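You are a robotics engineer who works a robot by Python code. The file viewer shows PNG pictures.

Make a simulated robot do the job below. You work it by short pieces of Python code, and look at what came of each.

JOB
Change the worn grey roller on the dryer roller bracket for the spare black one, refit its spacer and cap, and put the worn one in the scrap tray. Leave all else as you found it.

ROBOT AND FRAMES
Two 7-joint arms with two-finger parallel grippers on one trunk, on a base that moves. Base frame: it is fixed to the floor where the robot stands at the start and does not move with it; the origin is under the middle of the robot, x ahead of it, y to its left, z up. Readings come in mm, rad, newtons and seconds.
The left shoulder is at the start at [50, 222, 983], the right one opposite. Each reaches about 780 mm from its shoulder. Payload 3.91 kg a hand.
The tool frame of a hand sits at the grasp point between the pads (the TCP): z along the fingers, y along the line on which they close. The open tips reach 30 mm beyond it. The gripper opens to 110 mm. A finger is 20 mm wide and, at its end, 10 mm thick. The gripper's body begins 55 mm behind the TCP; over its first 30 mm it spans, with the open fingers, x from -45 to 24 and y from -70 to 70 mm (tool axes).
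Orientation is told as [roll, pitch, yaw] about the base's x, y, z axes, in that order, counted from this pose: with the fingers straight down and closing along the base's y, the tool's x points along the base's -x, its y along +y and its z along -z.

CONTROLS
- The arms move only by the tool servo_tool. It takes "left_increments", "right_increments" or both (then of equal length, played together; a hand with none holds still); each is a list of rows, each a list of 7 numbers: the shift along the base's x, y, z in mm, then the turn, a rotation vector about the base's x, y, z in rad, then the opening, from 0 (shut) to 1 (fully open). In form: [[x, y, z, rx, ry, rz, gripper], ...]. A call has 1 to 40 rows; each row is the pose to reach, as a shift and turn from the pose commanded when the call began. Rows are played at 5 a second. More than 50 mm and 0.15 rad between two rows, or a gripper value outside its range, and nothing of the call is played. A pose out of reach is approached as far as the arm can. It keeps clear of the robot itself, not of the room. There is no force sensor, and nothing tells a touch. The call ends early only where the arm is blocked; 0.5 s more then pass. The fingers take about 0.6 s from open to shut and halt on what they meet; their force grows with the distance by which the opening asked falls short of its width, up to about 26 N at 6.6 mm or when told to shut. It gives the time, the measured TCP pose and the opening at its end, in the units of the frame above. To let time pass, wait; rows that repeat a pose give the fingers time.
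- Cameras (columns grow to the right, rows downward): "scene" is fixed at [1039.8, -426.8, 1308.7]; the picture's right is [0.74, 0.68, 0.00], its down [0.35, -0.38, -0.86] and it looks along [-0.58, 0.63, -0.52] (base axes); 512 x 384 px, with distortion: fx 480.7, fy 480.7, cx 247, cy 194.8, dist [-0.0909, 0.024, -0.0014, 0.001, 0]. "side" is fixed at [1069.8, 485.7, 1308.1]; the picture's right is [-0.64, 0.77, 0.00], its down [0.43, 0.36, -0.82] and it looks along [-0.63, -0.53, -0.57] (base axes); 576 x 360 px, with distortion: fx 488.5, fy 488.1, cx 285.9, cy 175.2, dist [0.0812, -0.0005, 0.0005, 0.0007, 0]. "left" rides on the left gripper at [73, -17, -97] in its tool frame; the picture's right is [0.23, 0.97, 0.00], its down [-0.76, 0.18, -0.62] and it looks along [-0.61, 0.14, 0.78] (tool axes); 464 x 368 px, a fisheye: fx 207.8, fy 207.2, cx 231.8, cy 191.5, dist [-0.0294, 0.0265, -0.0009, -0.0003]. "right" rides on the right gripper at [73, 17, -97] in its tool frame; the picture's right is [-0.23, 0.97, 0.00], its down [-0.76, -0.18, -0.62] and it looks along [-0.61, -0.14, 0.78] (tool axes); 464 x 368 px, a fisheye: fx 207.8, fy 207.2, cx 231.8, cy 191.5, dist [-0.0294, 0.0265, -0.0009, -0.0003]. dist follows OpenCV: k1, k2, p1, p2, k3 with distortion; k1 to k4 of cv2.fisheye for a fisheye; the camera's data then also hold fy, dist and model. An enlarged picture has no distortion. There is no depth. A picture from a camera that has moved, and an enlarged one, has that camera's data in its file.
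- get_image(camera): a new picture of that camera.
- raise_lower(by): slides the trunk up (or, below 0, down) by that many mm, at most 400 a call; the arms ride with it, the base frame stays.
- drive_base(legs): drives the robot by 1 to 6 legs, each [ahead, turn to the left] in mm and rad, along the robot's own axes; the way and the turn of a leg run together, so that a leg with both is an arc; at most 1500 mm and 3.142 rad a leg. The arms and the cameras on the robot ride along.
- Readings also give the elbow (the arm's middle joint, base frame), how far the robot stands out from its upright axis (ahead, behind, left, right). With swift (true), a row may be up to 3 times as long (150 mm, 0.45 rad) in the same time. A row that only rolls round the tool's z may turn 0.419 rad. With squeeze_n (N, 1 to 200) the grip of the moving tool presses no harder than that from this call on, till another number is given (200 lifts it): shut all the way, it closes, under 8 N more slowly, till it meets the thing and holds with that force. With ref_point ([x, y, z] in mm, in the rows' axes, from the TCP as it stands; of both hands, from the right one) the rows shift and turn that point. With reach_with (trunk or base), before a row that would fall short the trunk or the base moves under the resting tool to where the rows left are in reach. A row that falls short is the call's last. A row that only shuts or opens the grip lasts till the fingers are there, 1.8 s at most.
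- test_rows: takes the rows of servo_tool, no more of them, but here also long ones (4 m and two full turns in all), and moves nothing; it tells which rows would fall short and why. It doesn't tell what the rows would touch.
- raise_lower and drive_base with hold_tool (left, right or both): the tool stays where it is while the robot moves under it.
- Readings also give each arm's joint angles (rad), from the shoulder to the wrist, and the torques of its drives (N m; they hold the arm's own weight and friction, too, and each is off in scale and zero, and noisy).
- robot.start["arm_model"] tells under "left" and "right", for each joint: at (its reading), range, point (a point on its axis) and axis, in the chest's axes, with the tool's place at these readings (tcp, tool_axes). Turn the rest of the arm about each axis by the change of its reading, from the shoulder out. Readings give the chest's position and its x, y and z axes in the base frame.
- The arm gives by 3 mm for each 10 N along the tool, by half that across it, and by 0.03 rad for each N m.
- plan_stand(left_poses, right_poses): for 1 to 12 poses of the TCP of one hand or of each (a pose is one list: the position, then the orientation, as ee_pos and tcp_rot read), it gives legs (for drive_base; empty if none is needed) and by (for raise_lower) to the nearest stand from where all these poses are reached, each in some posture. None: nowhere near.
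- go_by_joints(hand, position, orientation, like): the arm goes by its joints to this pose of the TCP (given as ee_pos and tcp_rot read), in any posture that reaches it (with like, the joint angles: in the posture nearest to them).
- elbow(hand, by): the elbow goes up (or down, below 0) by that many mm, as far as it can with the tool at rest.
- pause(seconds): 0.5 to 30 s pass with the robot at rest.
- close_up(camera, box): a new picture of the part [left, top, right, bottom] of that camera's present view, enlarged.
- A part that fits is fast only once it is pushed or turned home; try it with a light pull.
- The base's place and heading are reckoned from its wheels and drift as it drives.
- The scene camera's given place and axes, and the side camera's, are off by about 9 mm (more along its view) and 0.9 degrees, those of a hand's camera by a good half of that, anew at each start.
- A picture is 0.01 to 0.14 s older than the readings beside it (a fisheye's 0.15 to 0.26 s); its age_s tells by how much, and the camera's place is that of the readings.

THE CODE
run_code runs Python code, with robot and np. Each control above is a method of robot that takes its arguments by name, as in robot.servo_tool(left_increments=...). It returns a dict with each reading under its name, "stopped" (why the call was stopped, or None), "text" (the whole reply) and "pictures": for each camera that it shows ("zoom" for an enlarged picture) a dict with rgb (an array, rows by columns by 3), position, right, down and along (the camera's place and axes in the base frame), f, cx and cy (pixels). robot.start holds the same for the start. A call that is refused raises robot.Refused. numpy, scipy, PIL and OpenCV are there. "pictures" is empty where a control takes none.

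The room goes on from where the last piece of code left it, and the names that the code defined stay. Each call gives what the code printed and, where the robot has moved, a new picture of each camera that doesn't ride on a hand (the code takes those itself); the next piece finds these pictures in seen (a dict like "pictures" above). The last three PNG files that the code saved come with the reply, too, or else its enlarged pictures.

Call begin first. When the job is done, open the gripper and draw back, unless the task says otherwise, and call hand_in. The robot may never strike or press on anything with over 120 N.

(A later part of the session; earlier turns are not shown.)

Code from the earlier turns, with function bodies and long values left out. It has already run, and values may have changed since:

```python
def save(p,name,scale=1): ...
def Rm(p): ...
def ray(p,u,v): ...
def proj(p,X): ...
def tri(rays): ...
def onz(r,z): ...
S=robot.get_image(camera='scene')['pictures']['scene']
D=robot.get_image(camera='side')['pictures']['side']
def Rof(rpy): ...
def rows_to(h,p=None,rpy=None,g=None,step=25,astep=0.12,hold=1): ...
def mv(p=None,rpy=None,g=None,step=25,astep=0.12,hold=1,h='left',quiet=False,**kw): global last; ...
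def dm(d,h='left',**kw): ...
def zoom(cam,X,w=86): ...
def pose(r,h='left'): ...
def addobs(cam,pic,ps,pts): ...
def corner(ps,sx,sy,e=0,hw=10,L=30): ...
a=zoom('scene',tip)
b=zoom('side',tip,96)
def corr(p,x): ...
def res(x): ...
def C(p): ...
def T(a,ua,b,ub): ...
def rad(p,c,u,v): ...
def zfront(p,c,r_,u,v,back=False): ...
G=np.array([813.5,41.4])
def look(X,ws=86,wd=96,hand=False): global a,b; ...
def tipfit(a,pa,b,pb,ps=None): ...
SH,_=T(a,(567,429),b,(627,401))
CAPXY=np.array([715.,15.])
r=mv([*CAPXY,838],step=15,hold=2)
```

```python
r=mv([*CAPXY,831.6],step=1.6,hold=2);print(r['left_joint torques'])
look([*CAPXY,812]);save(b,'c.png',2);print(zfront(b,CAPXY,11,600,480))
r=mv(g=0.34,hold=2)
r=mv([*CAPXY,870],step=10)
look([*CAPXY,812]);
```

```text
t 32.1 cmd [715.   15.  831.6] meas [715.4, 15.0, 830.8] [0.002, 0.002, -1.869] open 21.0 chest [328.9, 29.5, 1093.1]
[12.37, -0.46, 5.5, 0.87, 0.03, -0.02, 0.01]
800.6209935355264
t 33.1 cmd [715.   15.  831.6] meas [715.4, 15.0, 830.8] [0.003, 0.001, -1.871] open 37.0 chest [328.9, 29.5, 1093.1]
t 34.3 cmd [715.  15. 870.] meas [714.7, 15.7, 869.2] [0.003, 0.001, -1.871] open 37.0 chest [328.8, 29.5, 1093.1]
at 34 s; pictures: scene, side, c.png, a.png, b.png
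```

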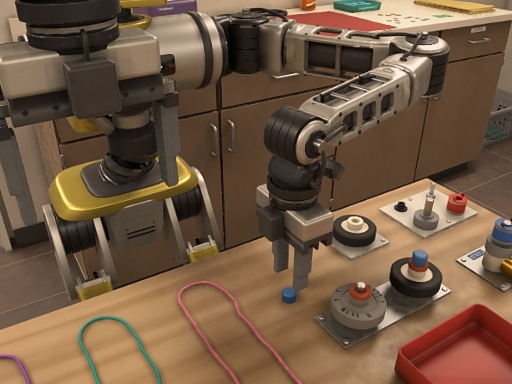

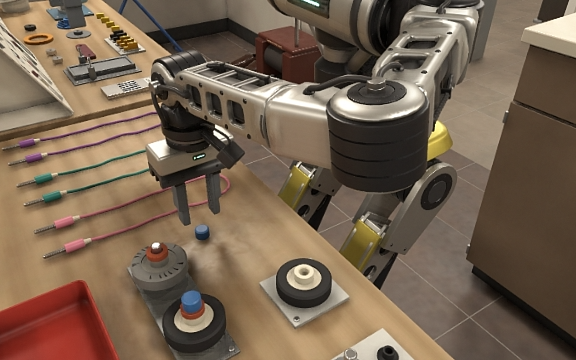

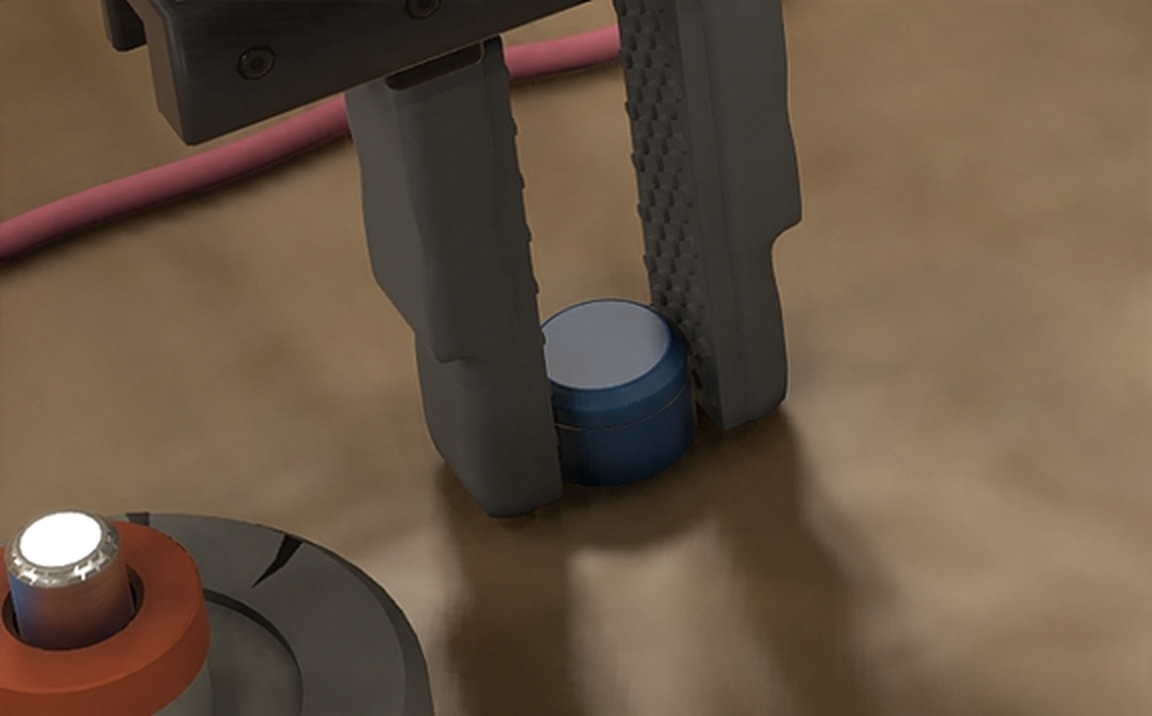

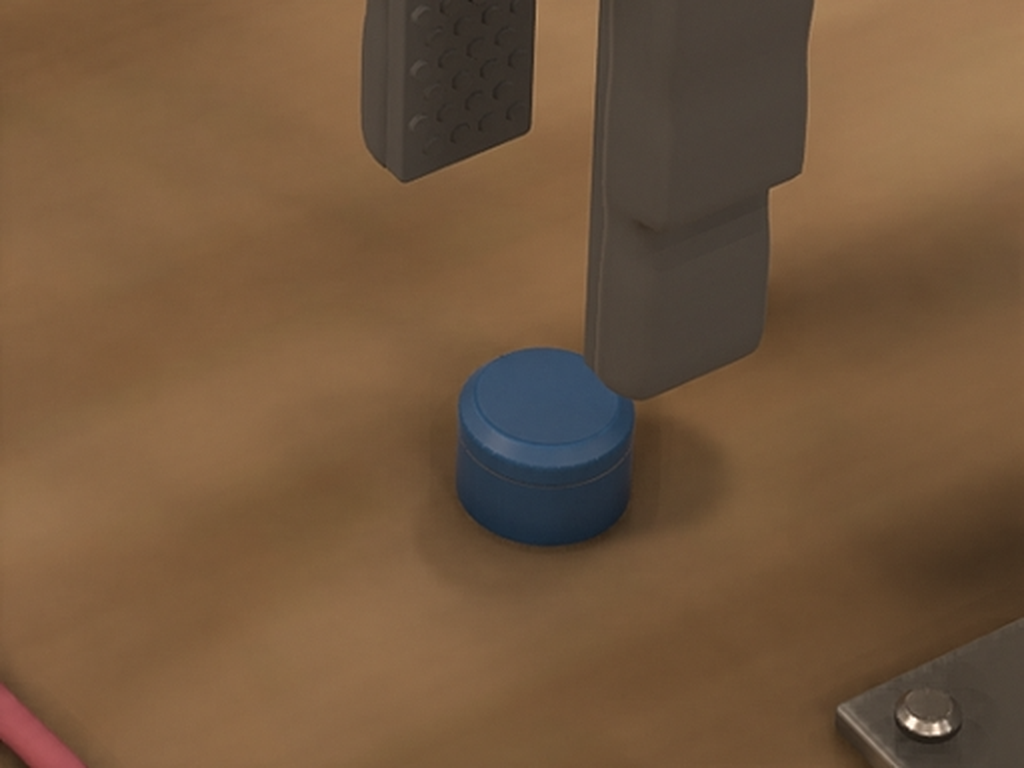

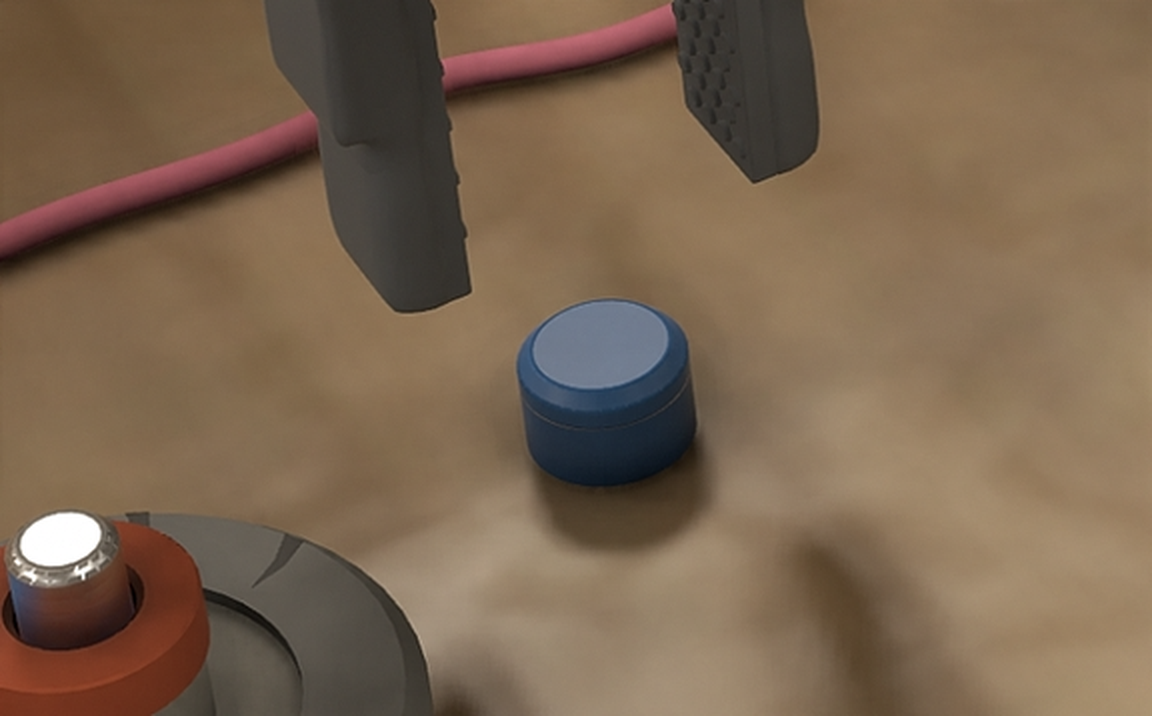

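```python
CAPP,e=T(a,(547,397),b,(600,344));print(CAPP,e)
mv([*CAPXY,920],g=0.38)
mv([813.45,41.4,920])
r=mv([813.45,41.4,879.8],step=10,hold=2)
look([813.5,41.4,858]);
```

```text
[714.95  14.42 813.83] [0.0078616330273727, 0.007861633027422104]
t 35.1 cmd [715.  15. 920.] meas [714.8, 15.1, 921.1] [0.003, 0.001, -1.871] open 42.2 chest [328.9, 29.5, 1093.1]
t 36.7 cmd [813.45  41.4  920.  ] meas [813.7, 40.8, 918.7] [-0.001, 0.002, -1.871] open 42.2 chest [328.8, 29.5, 1093.2]
t 38.1 cmd [813.45  41.4  879.8 ] meas [814.4, 41.2, 878.9] [0.0, 0.002, -1.871] open 42.2 chest [328.0, 29.5, 1096.8]
at 38 s; pictures: scene, side, a.png, b.png
```

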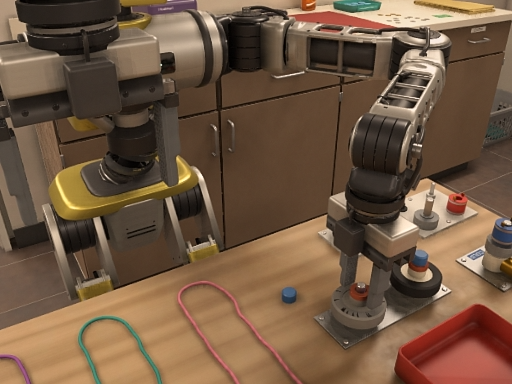

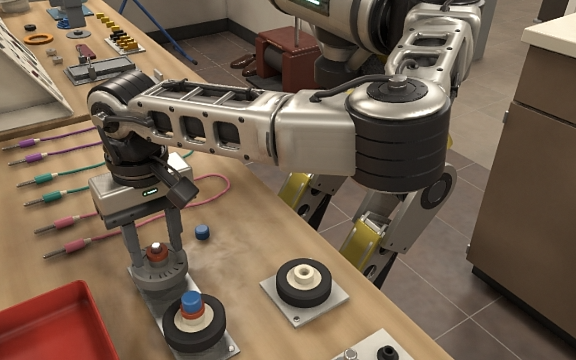

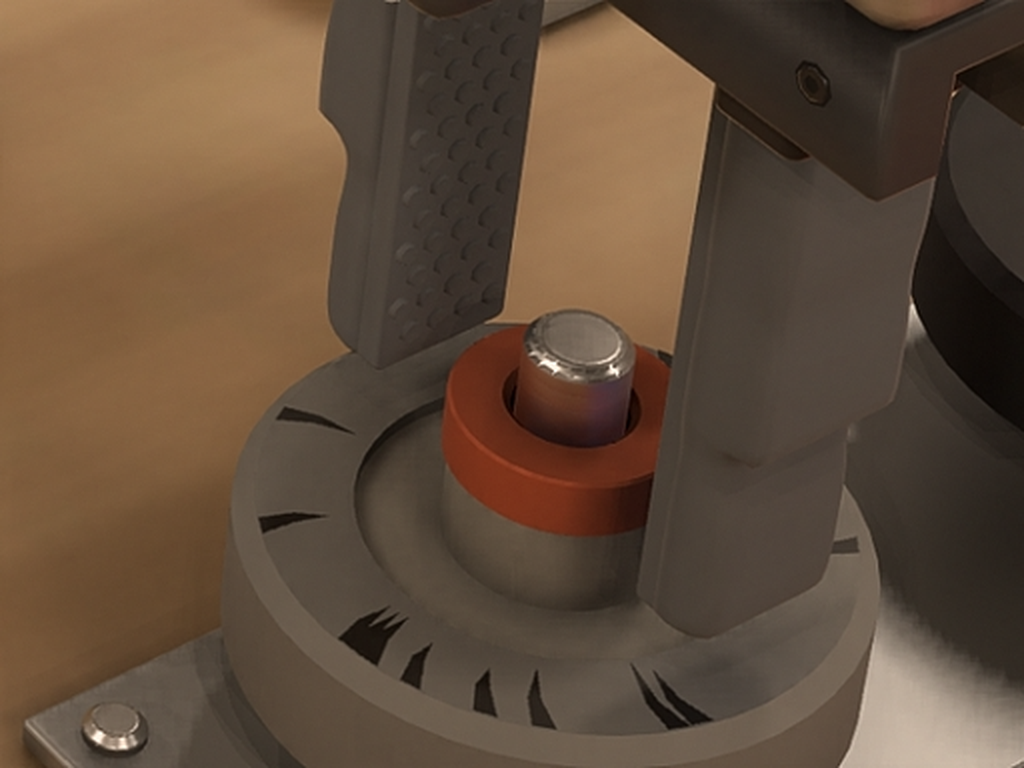

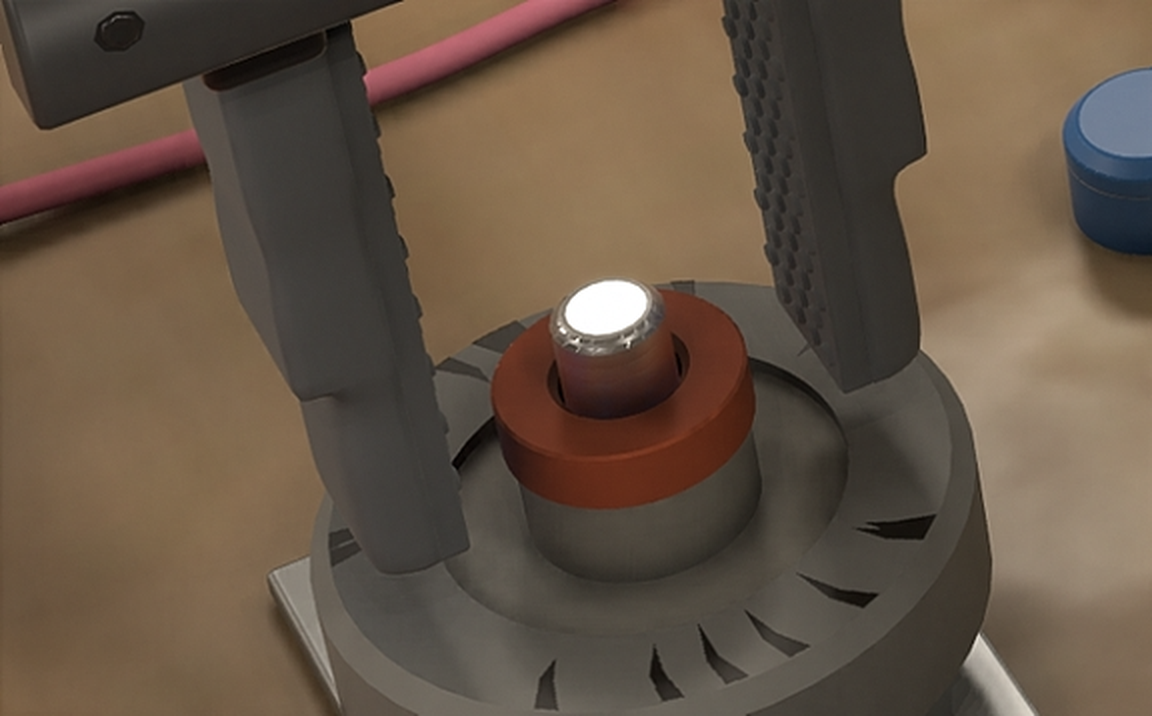

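```python
t=tipfit(a,{(-1,-1):(378,368),(1,-1):(503,313),(-1,1):(638,593)},b,{(1,1):(469,548),(1,-1):(845,393),(-1,-1):(779,299)})
assert np.linalg.norm(t[:2]-SH[:2])<1.0 and 878.7<t[2]<881
r=mv(g=0.0,hold=3)
r=dm([0,0,20],step=2.5,hold=0)
r=dm([0,0,12],step=4.0,hold=2)
look([813.5,41.4,868]);
```

```text
true TCP [813.81  41.66 879.03] minus meas [-0.59  0.46  0.13  0.11] minus cmd [ 0.36  0.26 -0.77] res 0.8067251559934334
t 39.3 cmd [813.45  41.4  879.8 ] meas [814.3, 41.1, 879.0] [0.0, 0.002, -1.871] open 26.8 chest [328.1, 29.5, 1096.8]
t 41.2 cmd [813.45  41.4  899.8 ] meas [814.6, 41.1, 900.1] [0.0, 0.0, -1.871] open 26.8 chest [328.0, 29.5, 1096.8]
t 42.3 cmd [813.45  41.4  911.8 ] meas [813.6, 42.0, 911.7] [0.0, 0.002, -1.871] open 26.8 chest [328.1, 29.5, 1096.8]
at 42 s; pictures: scene, side, a.png, b.png
```

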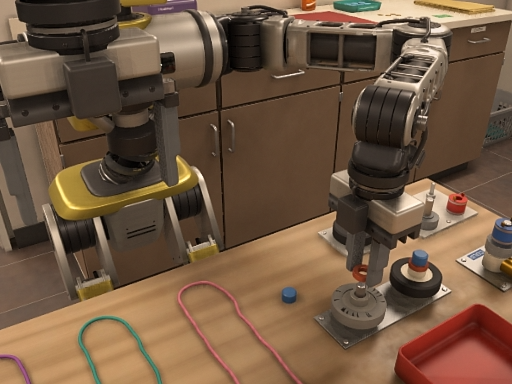

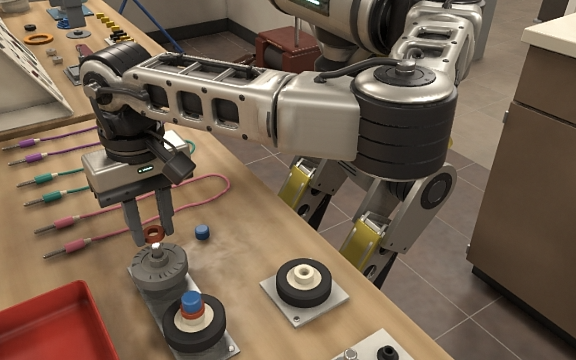

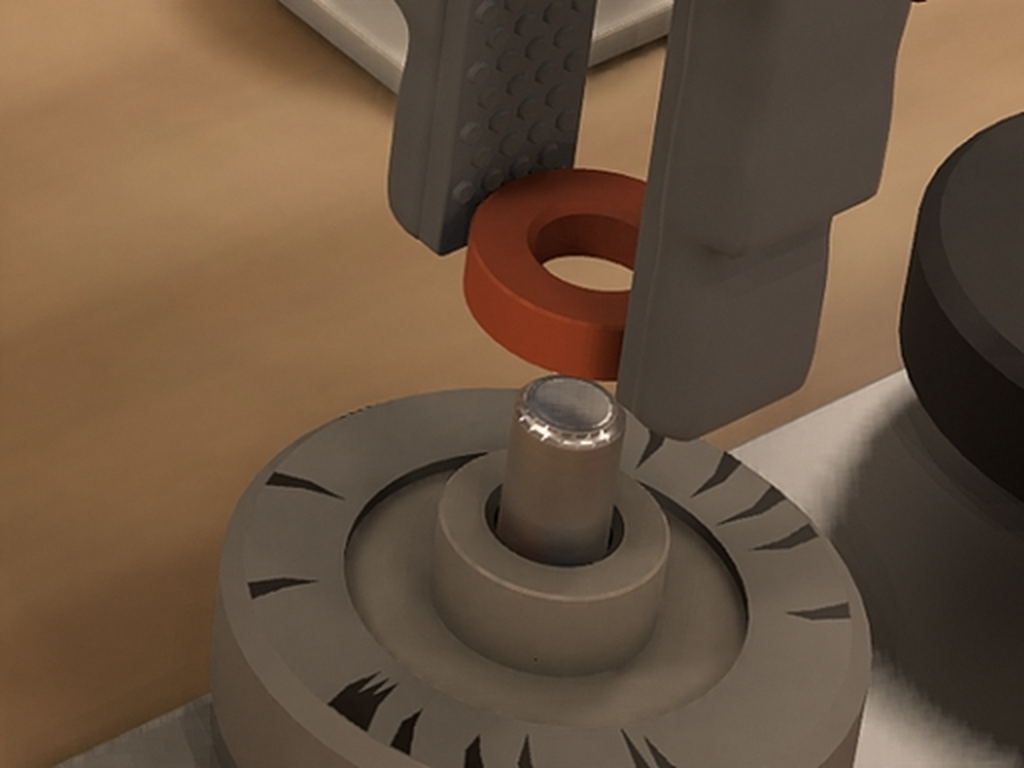

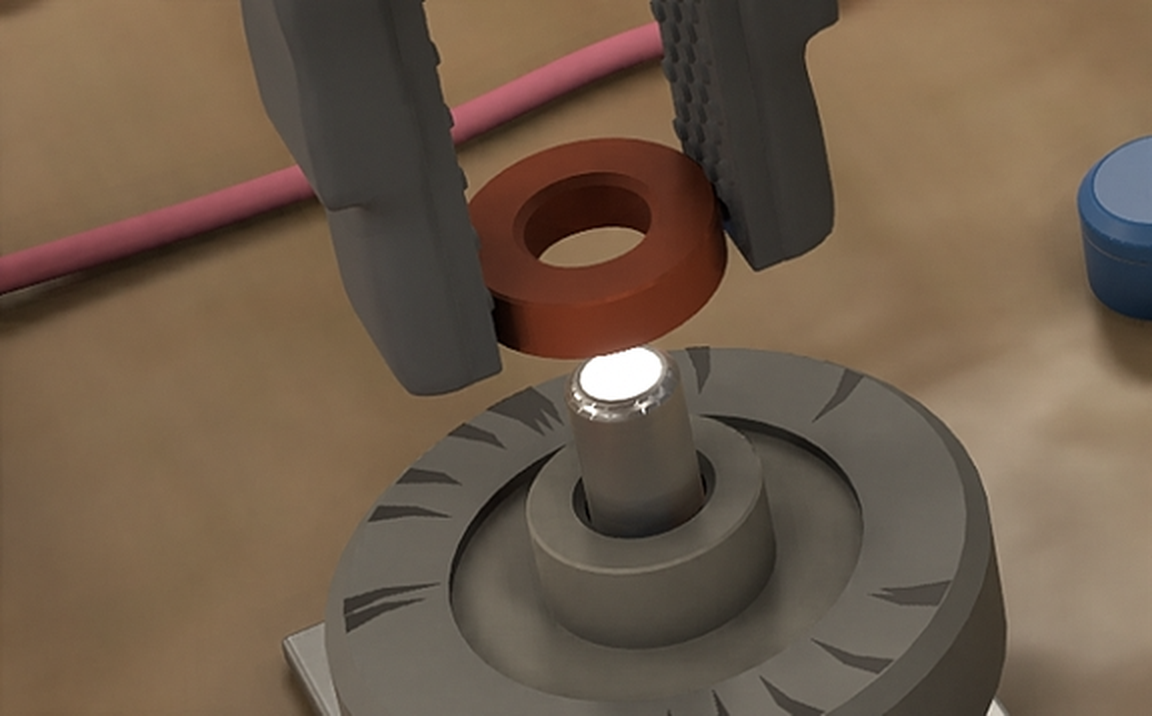

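```python
print('hub top',T(a,(555,521),b,(643,490)),'spacer top',T(a,(596,244),b,(582,219)),zfront(b,G,14,590,358))
SPC=np.array([712.,80.])
mv([813.45,41.4,922])
mv([*SPC,922])
mv([*SPC,838],step=15,hold=0)
r=mv([*SPC,830.6],step=1.8,hold=2)
look([*SPC,808]);save(b,'c.png',2)
r=mv(g=0.4,hold=2)
r=mv([*SPC,875],step=10)
look([*SPC,808]);
```

```text
hub top (array([813.72,  41.4 , 848.13]), [0.1295018771464997, 0.12950187714644473]) spacer top (array([814.12,  41.34, 888.98]), [0.15729174394041096, 0.1572917439404942]) 880.7774856405686
t 42.9 cmd [813.45  41.4  922.  ] meas [813.7, 41.7, 922.9] [0.0, 0.002, -1.871] open 26.8 chest [328.0, 29.5, 1096.8]
t 44.2 cmd [712.  80. 922.] meas [712.1, 80.9, 921.7] [0.002, 0.002, -1.872] open 26.8 chest [328.1, 31.0, 1093.4]
t 45.8 cmd [712.  80. 838.] meas [712.4, 79.1, 837.7] [0.0, 0.002, -1.872] open 26.8 chest [328.2, 30.2, 1093.9]
t 47.2 cmd [712.   80.  830.6] meas [712.1, 79.0, 830.2] [0.0, 0.002, -1.872] open 26.8 chest [328.2, 30.1, 1093.9]
t 48.2 cmd [712.   80.  830.6] meas [711.7, 79.3, 830.2] [0.0, 0.002, -1.872] open 43.7 chest [328.2, 30.1, 1093.9]
t 49.7 cmd [712.  80. 875.] meas [711.4, 78.6, 875.1] [0.002, 0.002, -1.872] open 43.7 chest [328.2, 30.1, 1093.9]
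at 50 s; pictures: scene, side, c.png, a.png, b.png
```

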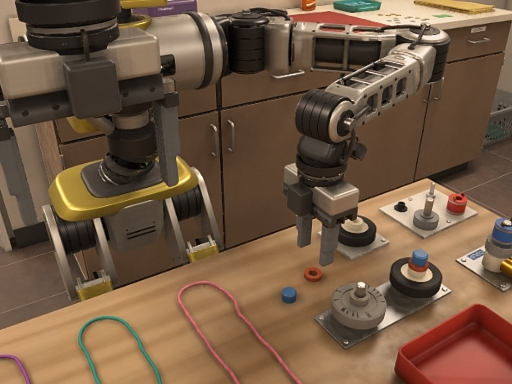

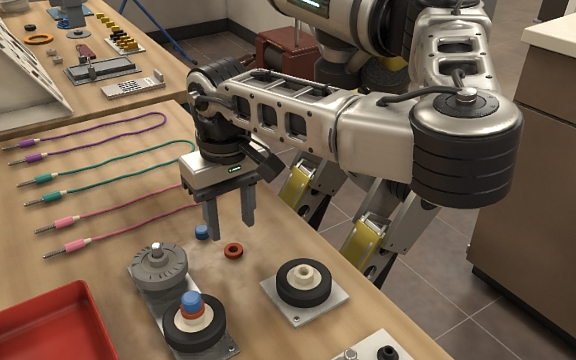

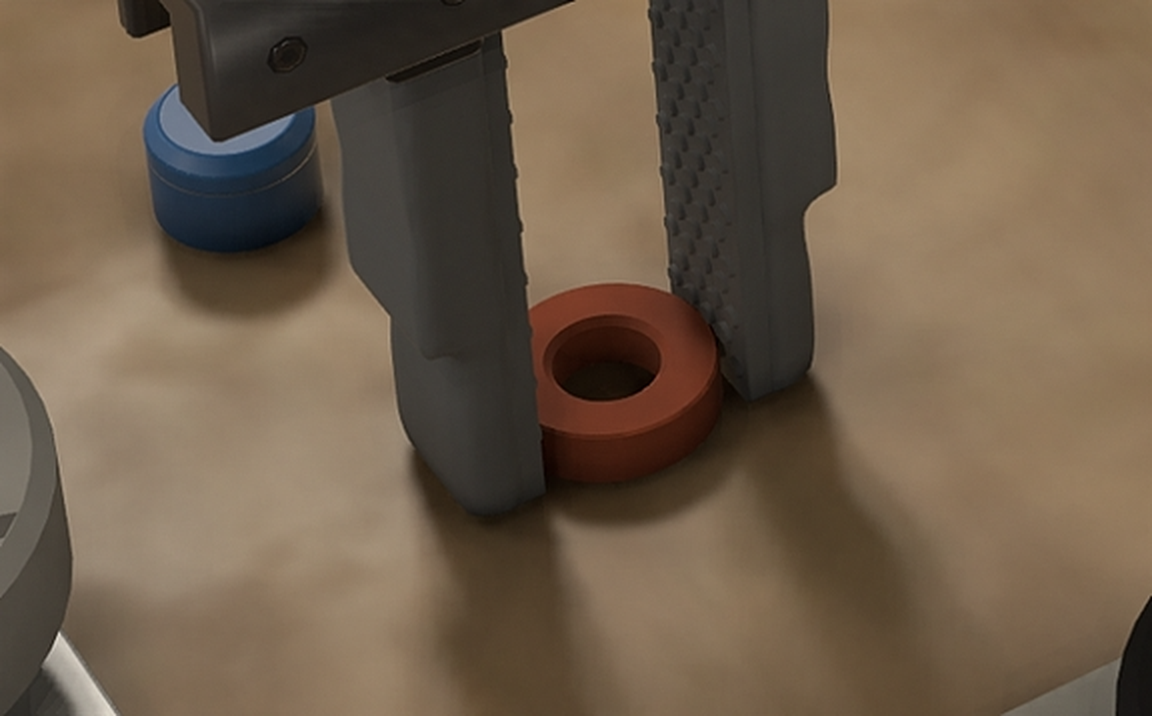

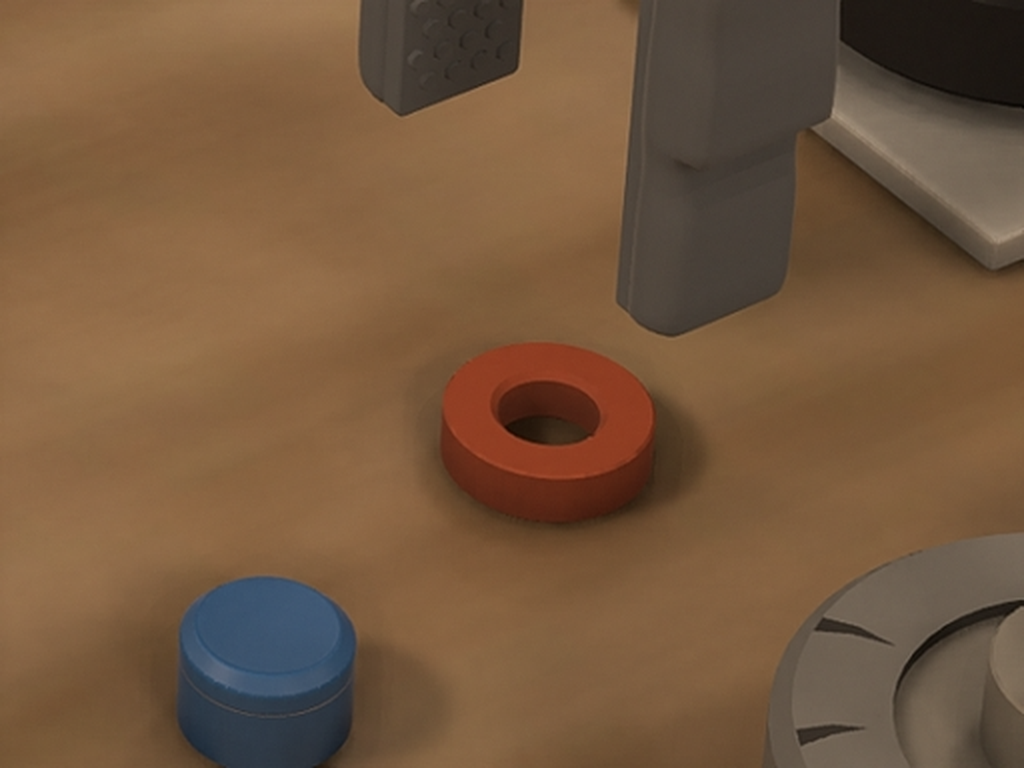

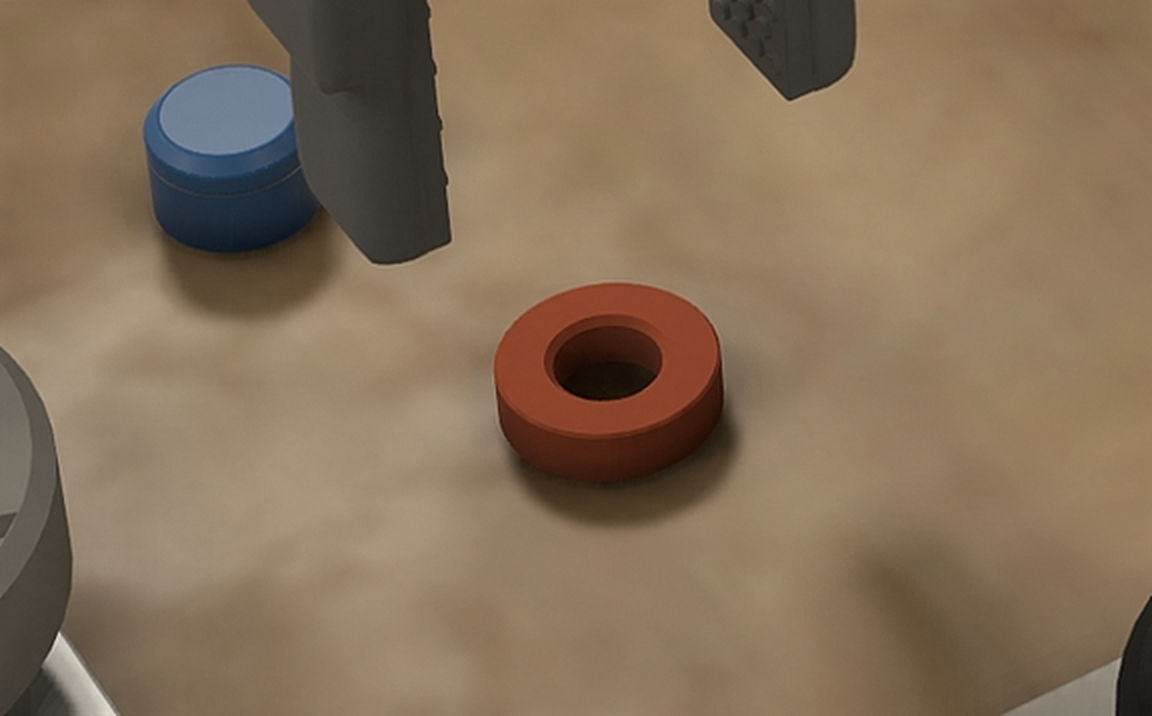

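```python
SPP,e=T(a,(548,409),b,(604,357));print(SPP,e)
mv([*SPC,920],g=0.36)
mv([813.5,41.4,920])
r=mv([813.5,41.4,869.5],step=10,hold=2)
look([813.5,41.4,850],hand=True);
H=robot.get_image(camera='left')['pictures']['left']
print(r['left_joint angles'])
Sc,Dc=C(S),C(D)
print(tri([ray(Sc,399,349),ray(Dc,82,281)]))
for n,(u,v) in dict(t1=(398,351),t2=(477,305),t3=(511,325),t4=(440,383)).items(): print(n,onz(ray(Sc,u,v),838))
```

```text
[712.07  79.06 806.99] [0.12404167633005671, 0.12404167633022811]
t 50.6 cmd [712.  80. 920.] meas [712.2, 80.3, 919.7] [0.002, 0.0, -1.872] open 39.9 chest [327.2, 30.4, 1097.7]
t 52.3 cmd [813.5  41.4 920. ] meas [812.9, 41.3, 920.2] [0.002, 0.0, -1.872] open 39.9 chest [327.8, 29.5, 1087.9]
t 53.9 cmd [813.5  41.4 869.5] meas [812.9, 42.1, 870.3] [0.002, 0.002, -1.872] open 39.9 chest [327.7, 29.5, 1088.0]
[1.581, 0.686, -1.679, 1.716, 1.562, -1.47, -0.527]
(array([897.53,  -3.84, 838.73]), [0.4688209060298334, 0.4688209060297306])
t1 [897.4   -6.69 838.  ]
t2 [941.76 136.74 838.  ]
t3 [989.91 128.16 838.  ]
t4 [956.4  -18.57 838.  ]
at 54 s; pictures: scene, side, a.png, b.png, c.png
```

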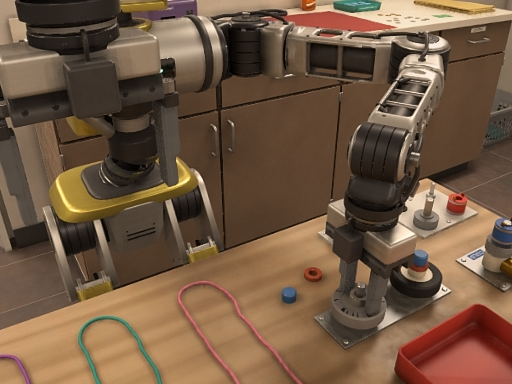

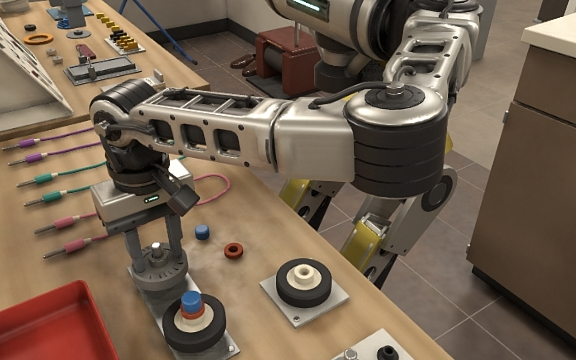

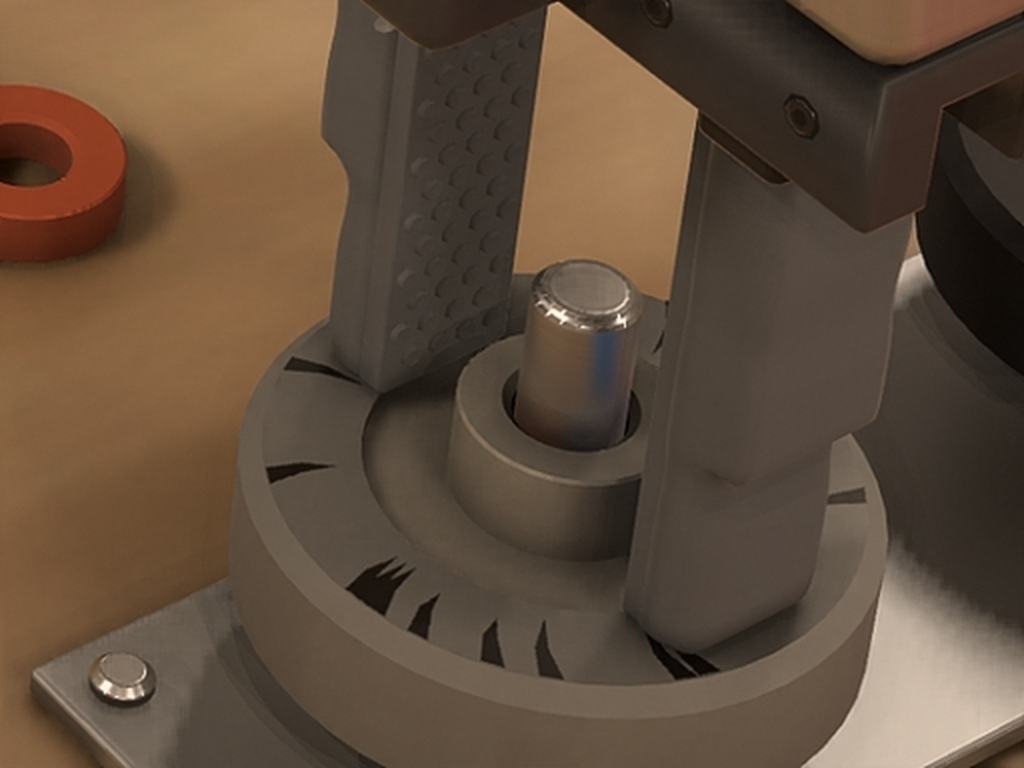

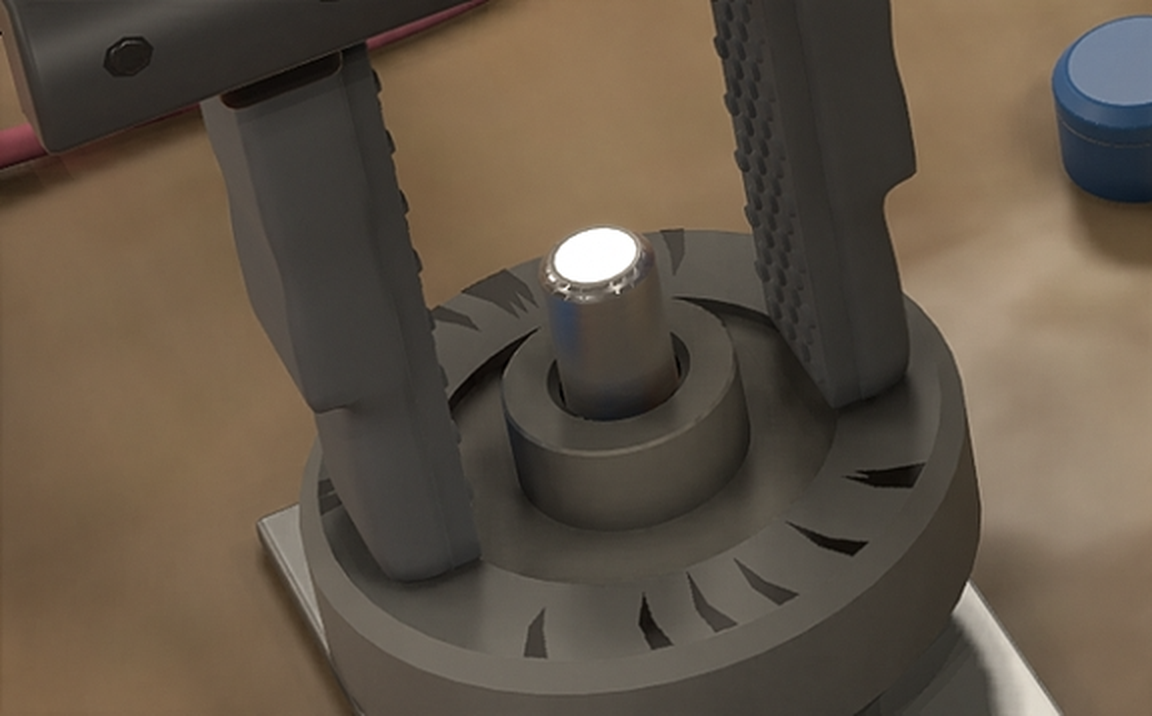

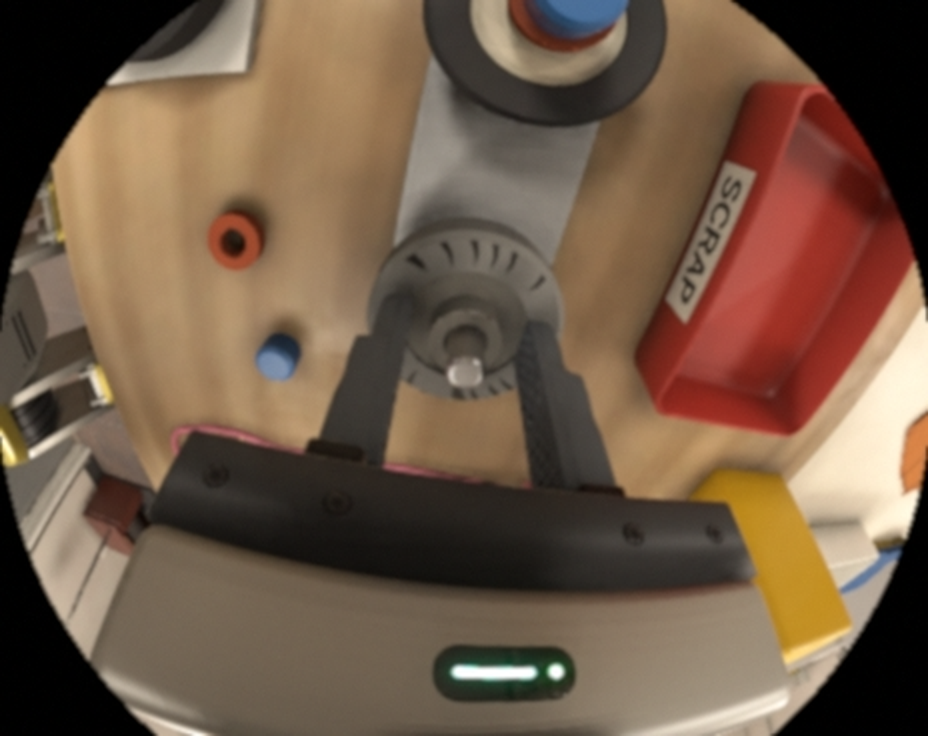

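```python
for n,(u,v) in dict(n1=(657,408),n2=(803,88),f1=(790,434)).items(): print(n,onz(ray(H,u/2,v/2),838))
t=tipfit(a,{(-1,-1):(380,392),(-1,1):(624,606)},b,{(1,1):(481,558),(1,-1):(835,408)})
assert np.linalg.norm(t[:2]-SH[:2])<1.2
r=mv(g=0.0,hold=3);print(r['left_joint torques'])
r=dm([0,0,12],step=2,hold=1);print(r['left_joint torques'])
look([813.5,41.4,850]);
```

```text
n1 [897.29  -7.49 838.  ]
n2 [937.52 135.08 838.  ]
f1 [999.32 -38.74 838.  ]
true TCP [813.53  41.17 868.64] minus meas [ 0.63 -0.93 -1.66  0.21] minus cmd [ 0.03 -0.23 -0.86] res 1.0778011214089815
t 55.1 cmd [813.5  41.4 869.5] meas [813.1, 42.2, 870.5] [0.002, 0.002, -1.872] open 25.3 chest [327.8, 29.5, 1088.0]
[13.58, -0.66, 5.7, 0.46, 0.1, -0.03, 0.02]
t 56.8 cmd [813.5  41.4 881.5] meas [814.7, 42.1, 880.7] [0.0, 0.0, -1.872] open 25.3 chest [327.8, 29.5, 1087.9]
[14.67, -0.58, 6.32, 0.24, 0.06, -0.06, 0.02]
at 57 s; pictures: scene, side, a.png, b.png
```

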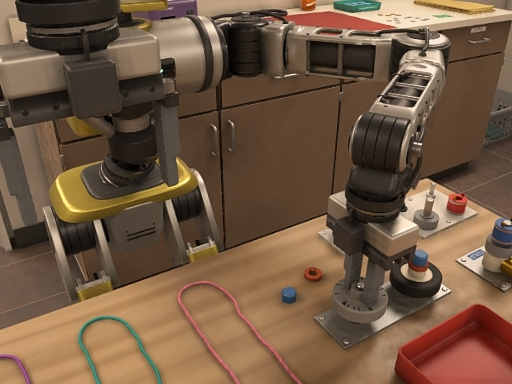

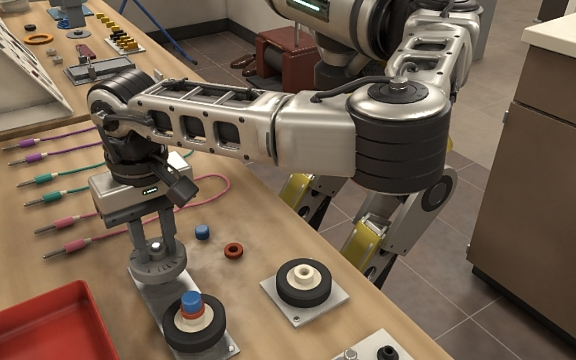

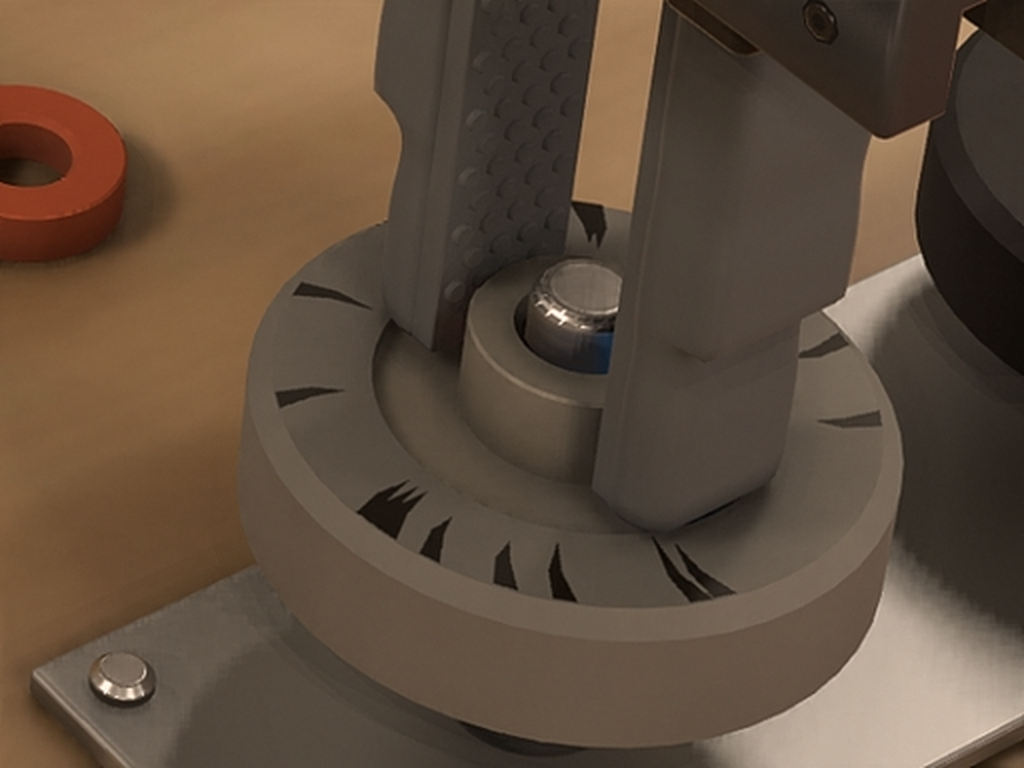

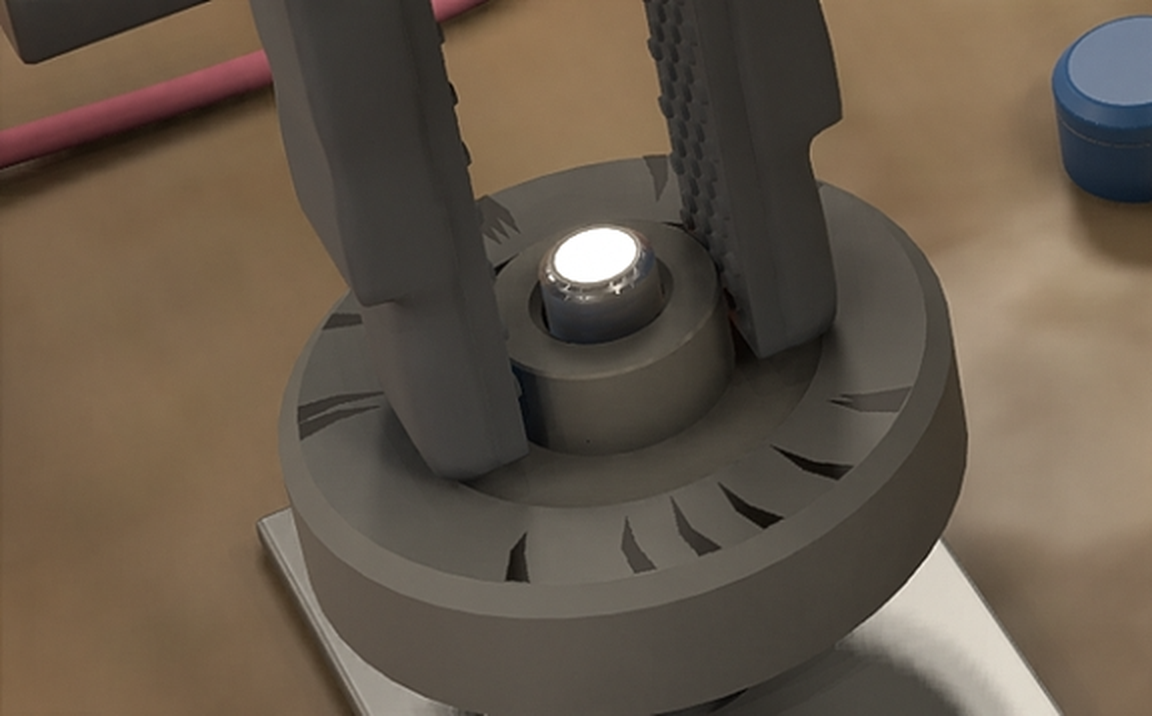

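```python
r=dm([0,0,45],step=3,hold=0)
r=mv([813.5,41.4,955],step=8,hold=1)
look([813.5,41.4,860],ws=120,wd=140,hand=True);
TR=np.array([966.,52.])
rows1,_,_,_=rows_to('left',[*TR,955],hold=0)
rows2=[list(np.array(rows1[-1])+[0,0,-z_,0,0,0,0]) for z_ in (20,40,60,80,95)]
print(robot.test_rows(left_increments=rows1+[[float(x) for x in q] for q in rows2])['text'])
```

```text
t 60.2 cmd [813.5  41.4 926.5] meas [813.0, 41.2, 925.9] [0.0, 0.002, -1.872] open 25.3 chest [329.1, 30.5, 1092.4]
t 61.4 cmd [813.5  41.4 955. ] meas [814.3, 40.9, 954.6] [0.0, 0.002, -1.872] open 25.3 chest [329.2, 30.5, 1092.3]
every row is in reach
at 61 s; pictures: scene, side, a.png, b.png, c.png
```

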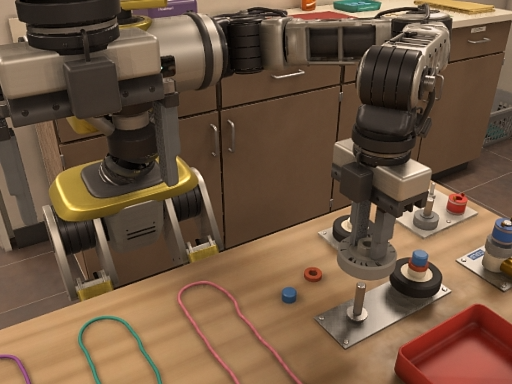

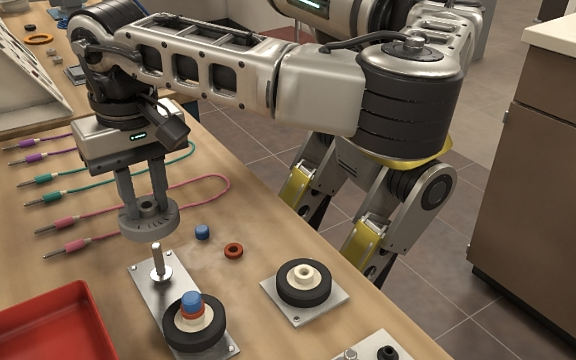

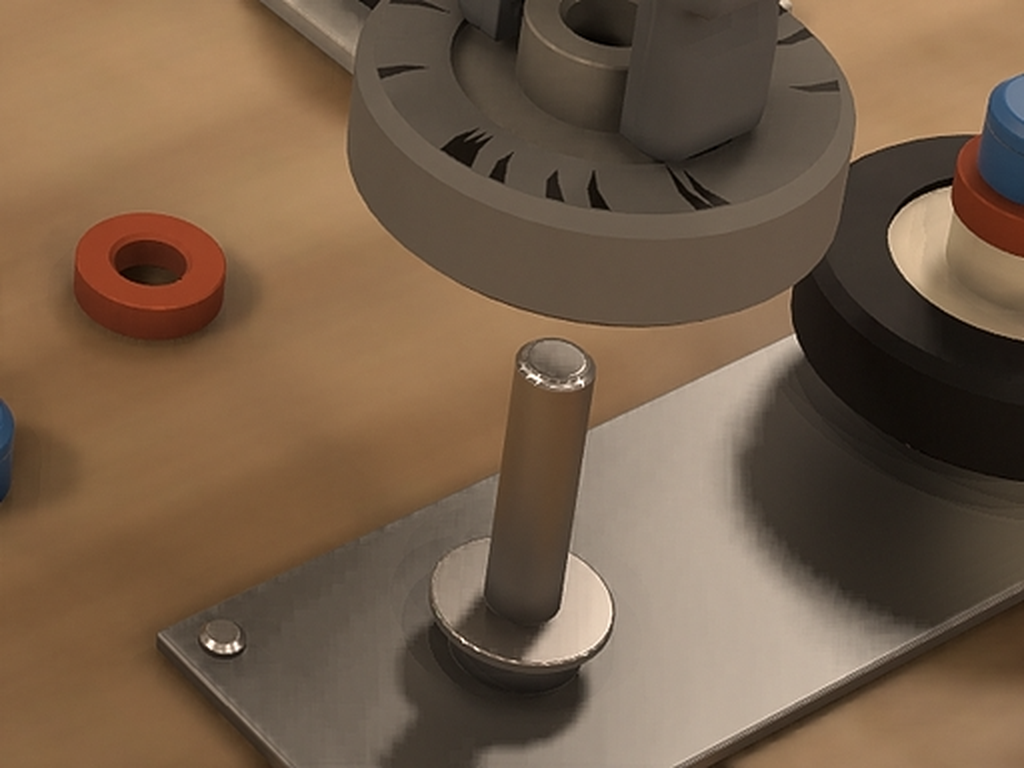

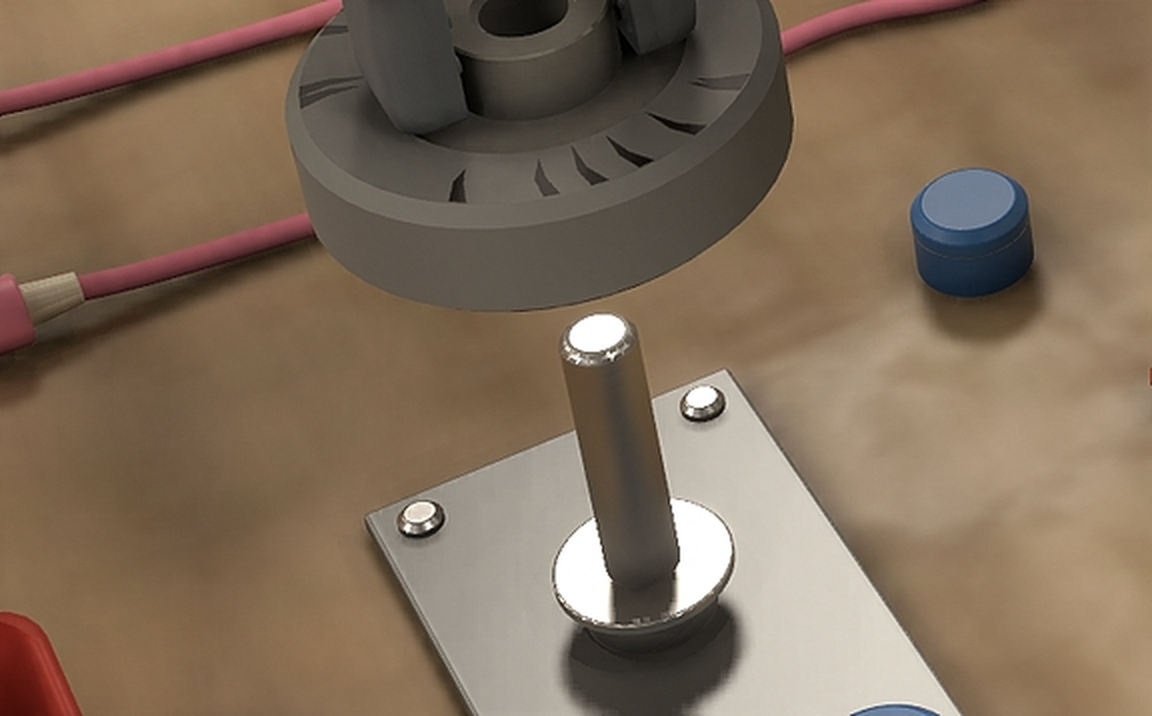

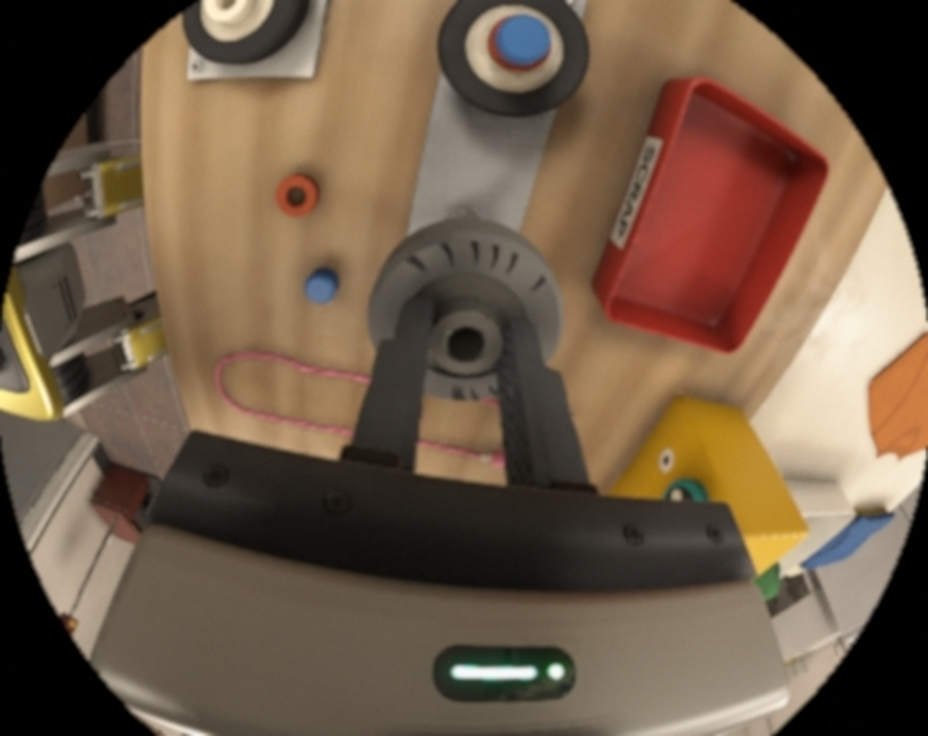

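```python
H2=robot.get_image(camera='left')['pictures']['left']
uv=lambda X:(round(X[0]*.954-X[1]*.299),round(X[0]*.299+X[1]*.954),round(X[2]))
for n,(u,v) in dict(n1=(609,315),n2=(697,79),f1=(735,351),f2=(828,166)).items(): X=onz(ray(H2,u/2,v/2),838);print(n,X,uv(X))
for n,(u,v) in dict(w1=(755,405),w2=(830,285),w3=(885,195),y1=(680,398),y2=(620,485)).items(): X=onz(ray(H2,u/2,v/2),800);print(n,X,uv(X))
print(uv([*TR,0]))
print('collar',T(a,(522,599),b,(643,561)),'top',T(a,(556,358),b,(596,333)))
```

```text
n1 [899.84  -8.01 838.  ] (861, 261, 838)
n2 [942.05 137.15 838.  ] (858, 413, 838)
f1 [1006.59  -39.33  838.  ] (972, 263, 838)
f2 [1050.42  104.27  838.  ] (971, 414, 838)
w1 [1093.17 -134.28  800.  ] (1083, 199, 800)
w2 [1133.42    1.37  800.  ] (1081, 340, 800)
w3 [1176.62   92.86  800.  ] (1095, 440, 800)
y1 [ 995.9  -116.01  800.  ] (985, 187, 800)
y2 [ 960.84 -235.41  800.  ] (987, 63, 800)
(906, 338, 0)
collar (array([813.61,  41.41, 813.78]), [0.1283429798447772, 0.12834297984454202]) top (array([813.6 ,  41.34, 865.74]), [0.04016152414460911, 0.040161524144633316])
at 61 s; pictures: none, as the robot has not moved
```

```python
TR=np.array([970.,50.5])
r=mv([*TR,955],step=18)
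r=mv([*TR,866],step=12,hold=2);print(r['left_joint torques'],r['left_joint angles'])
look([*TR,830],ws=150,wd=170,hand=True);
```

```text
t 63.9 cmd [970.   50.5 955. ] meas [970.4, 51.0, 954.9] [0.002, 0.002, -1.872] open 25.3 chest [328.9, 29.9, 1088.4]
t 65.9 cmd [970.   50.5 866. ] meas [970.4, 49.1, 865.9] [0.0, 0.002, -1.872] open 25.3 chest [327.7, 30.7, 1091.0]
[18.79, -0.52, 4.27, 0.26, 0.01, -0.06, 0.04] [1.532, 0.38, -1.639, 0.798, 1.6, -1.487, -1.14]
at 66 s; pictures: scene, side, a.png, b.png, c.png
```

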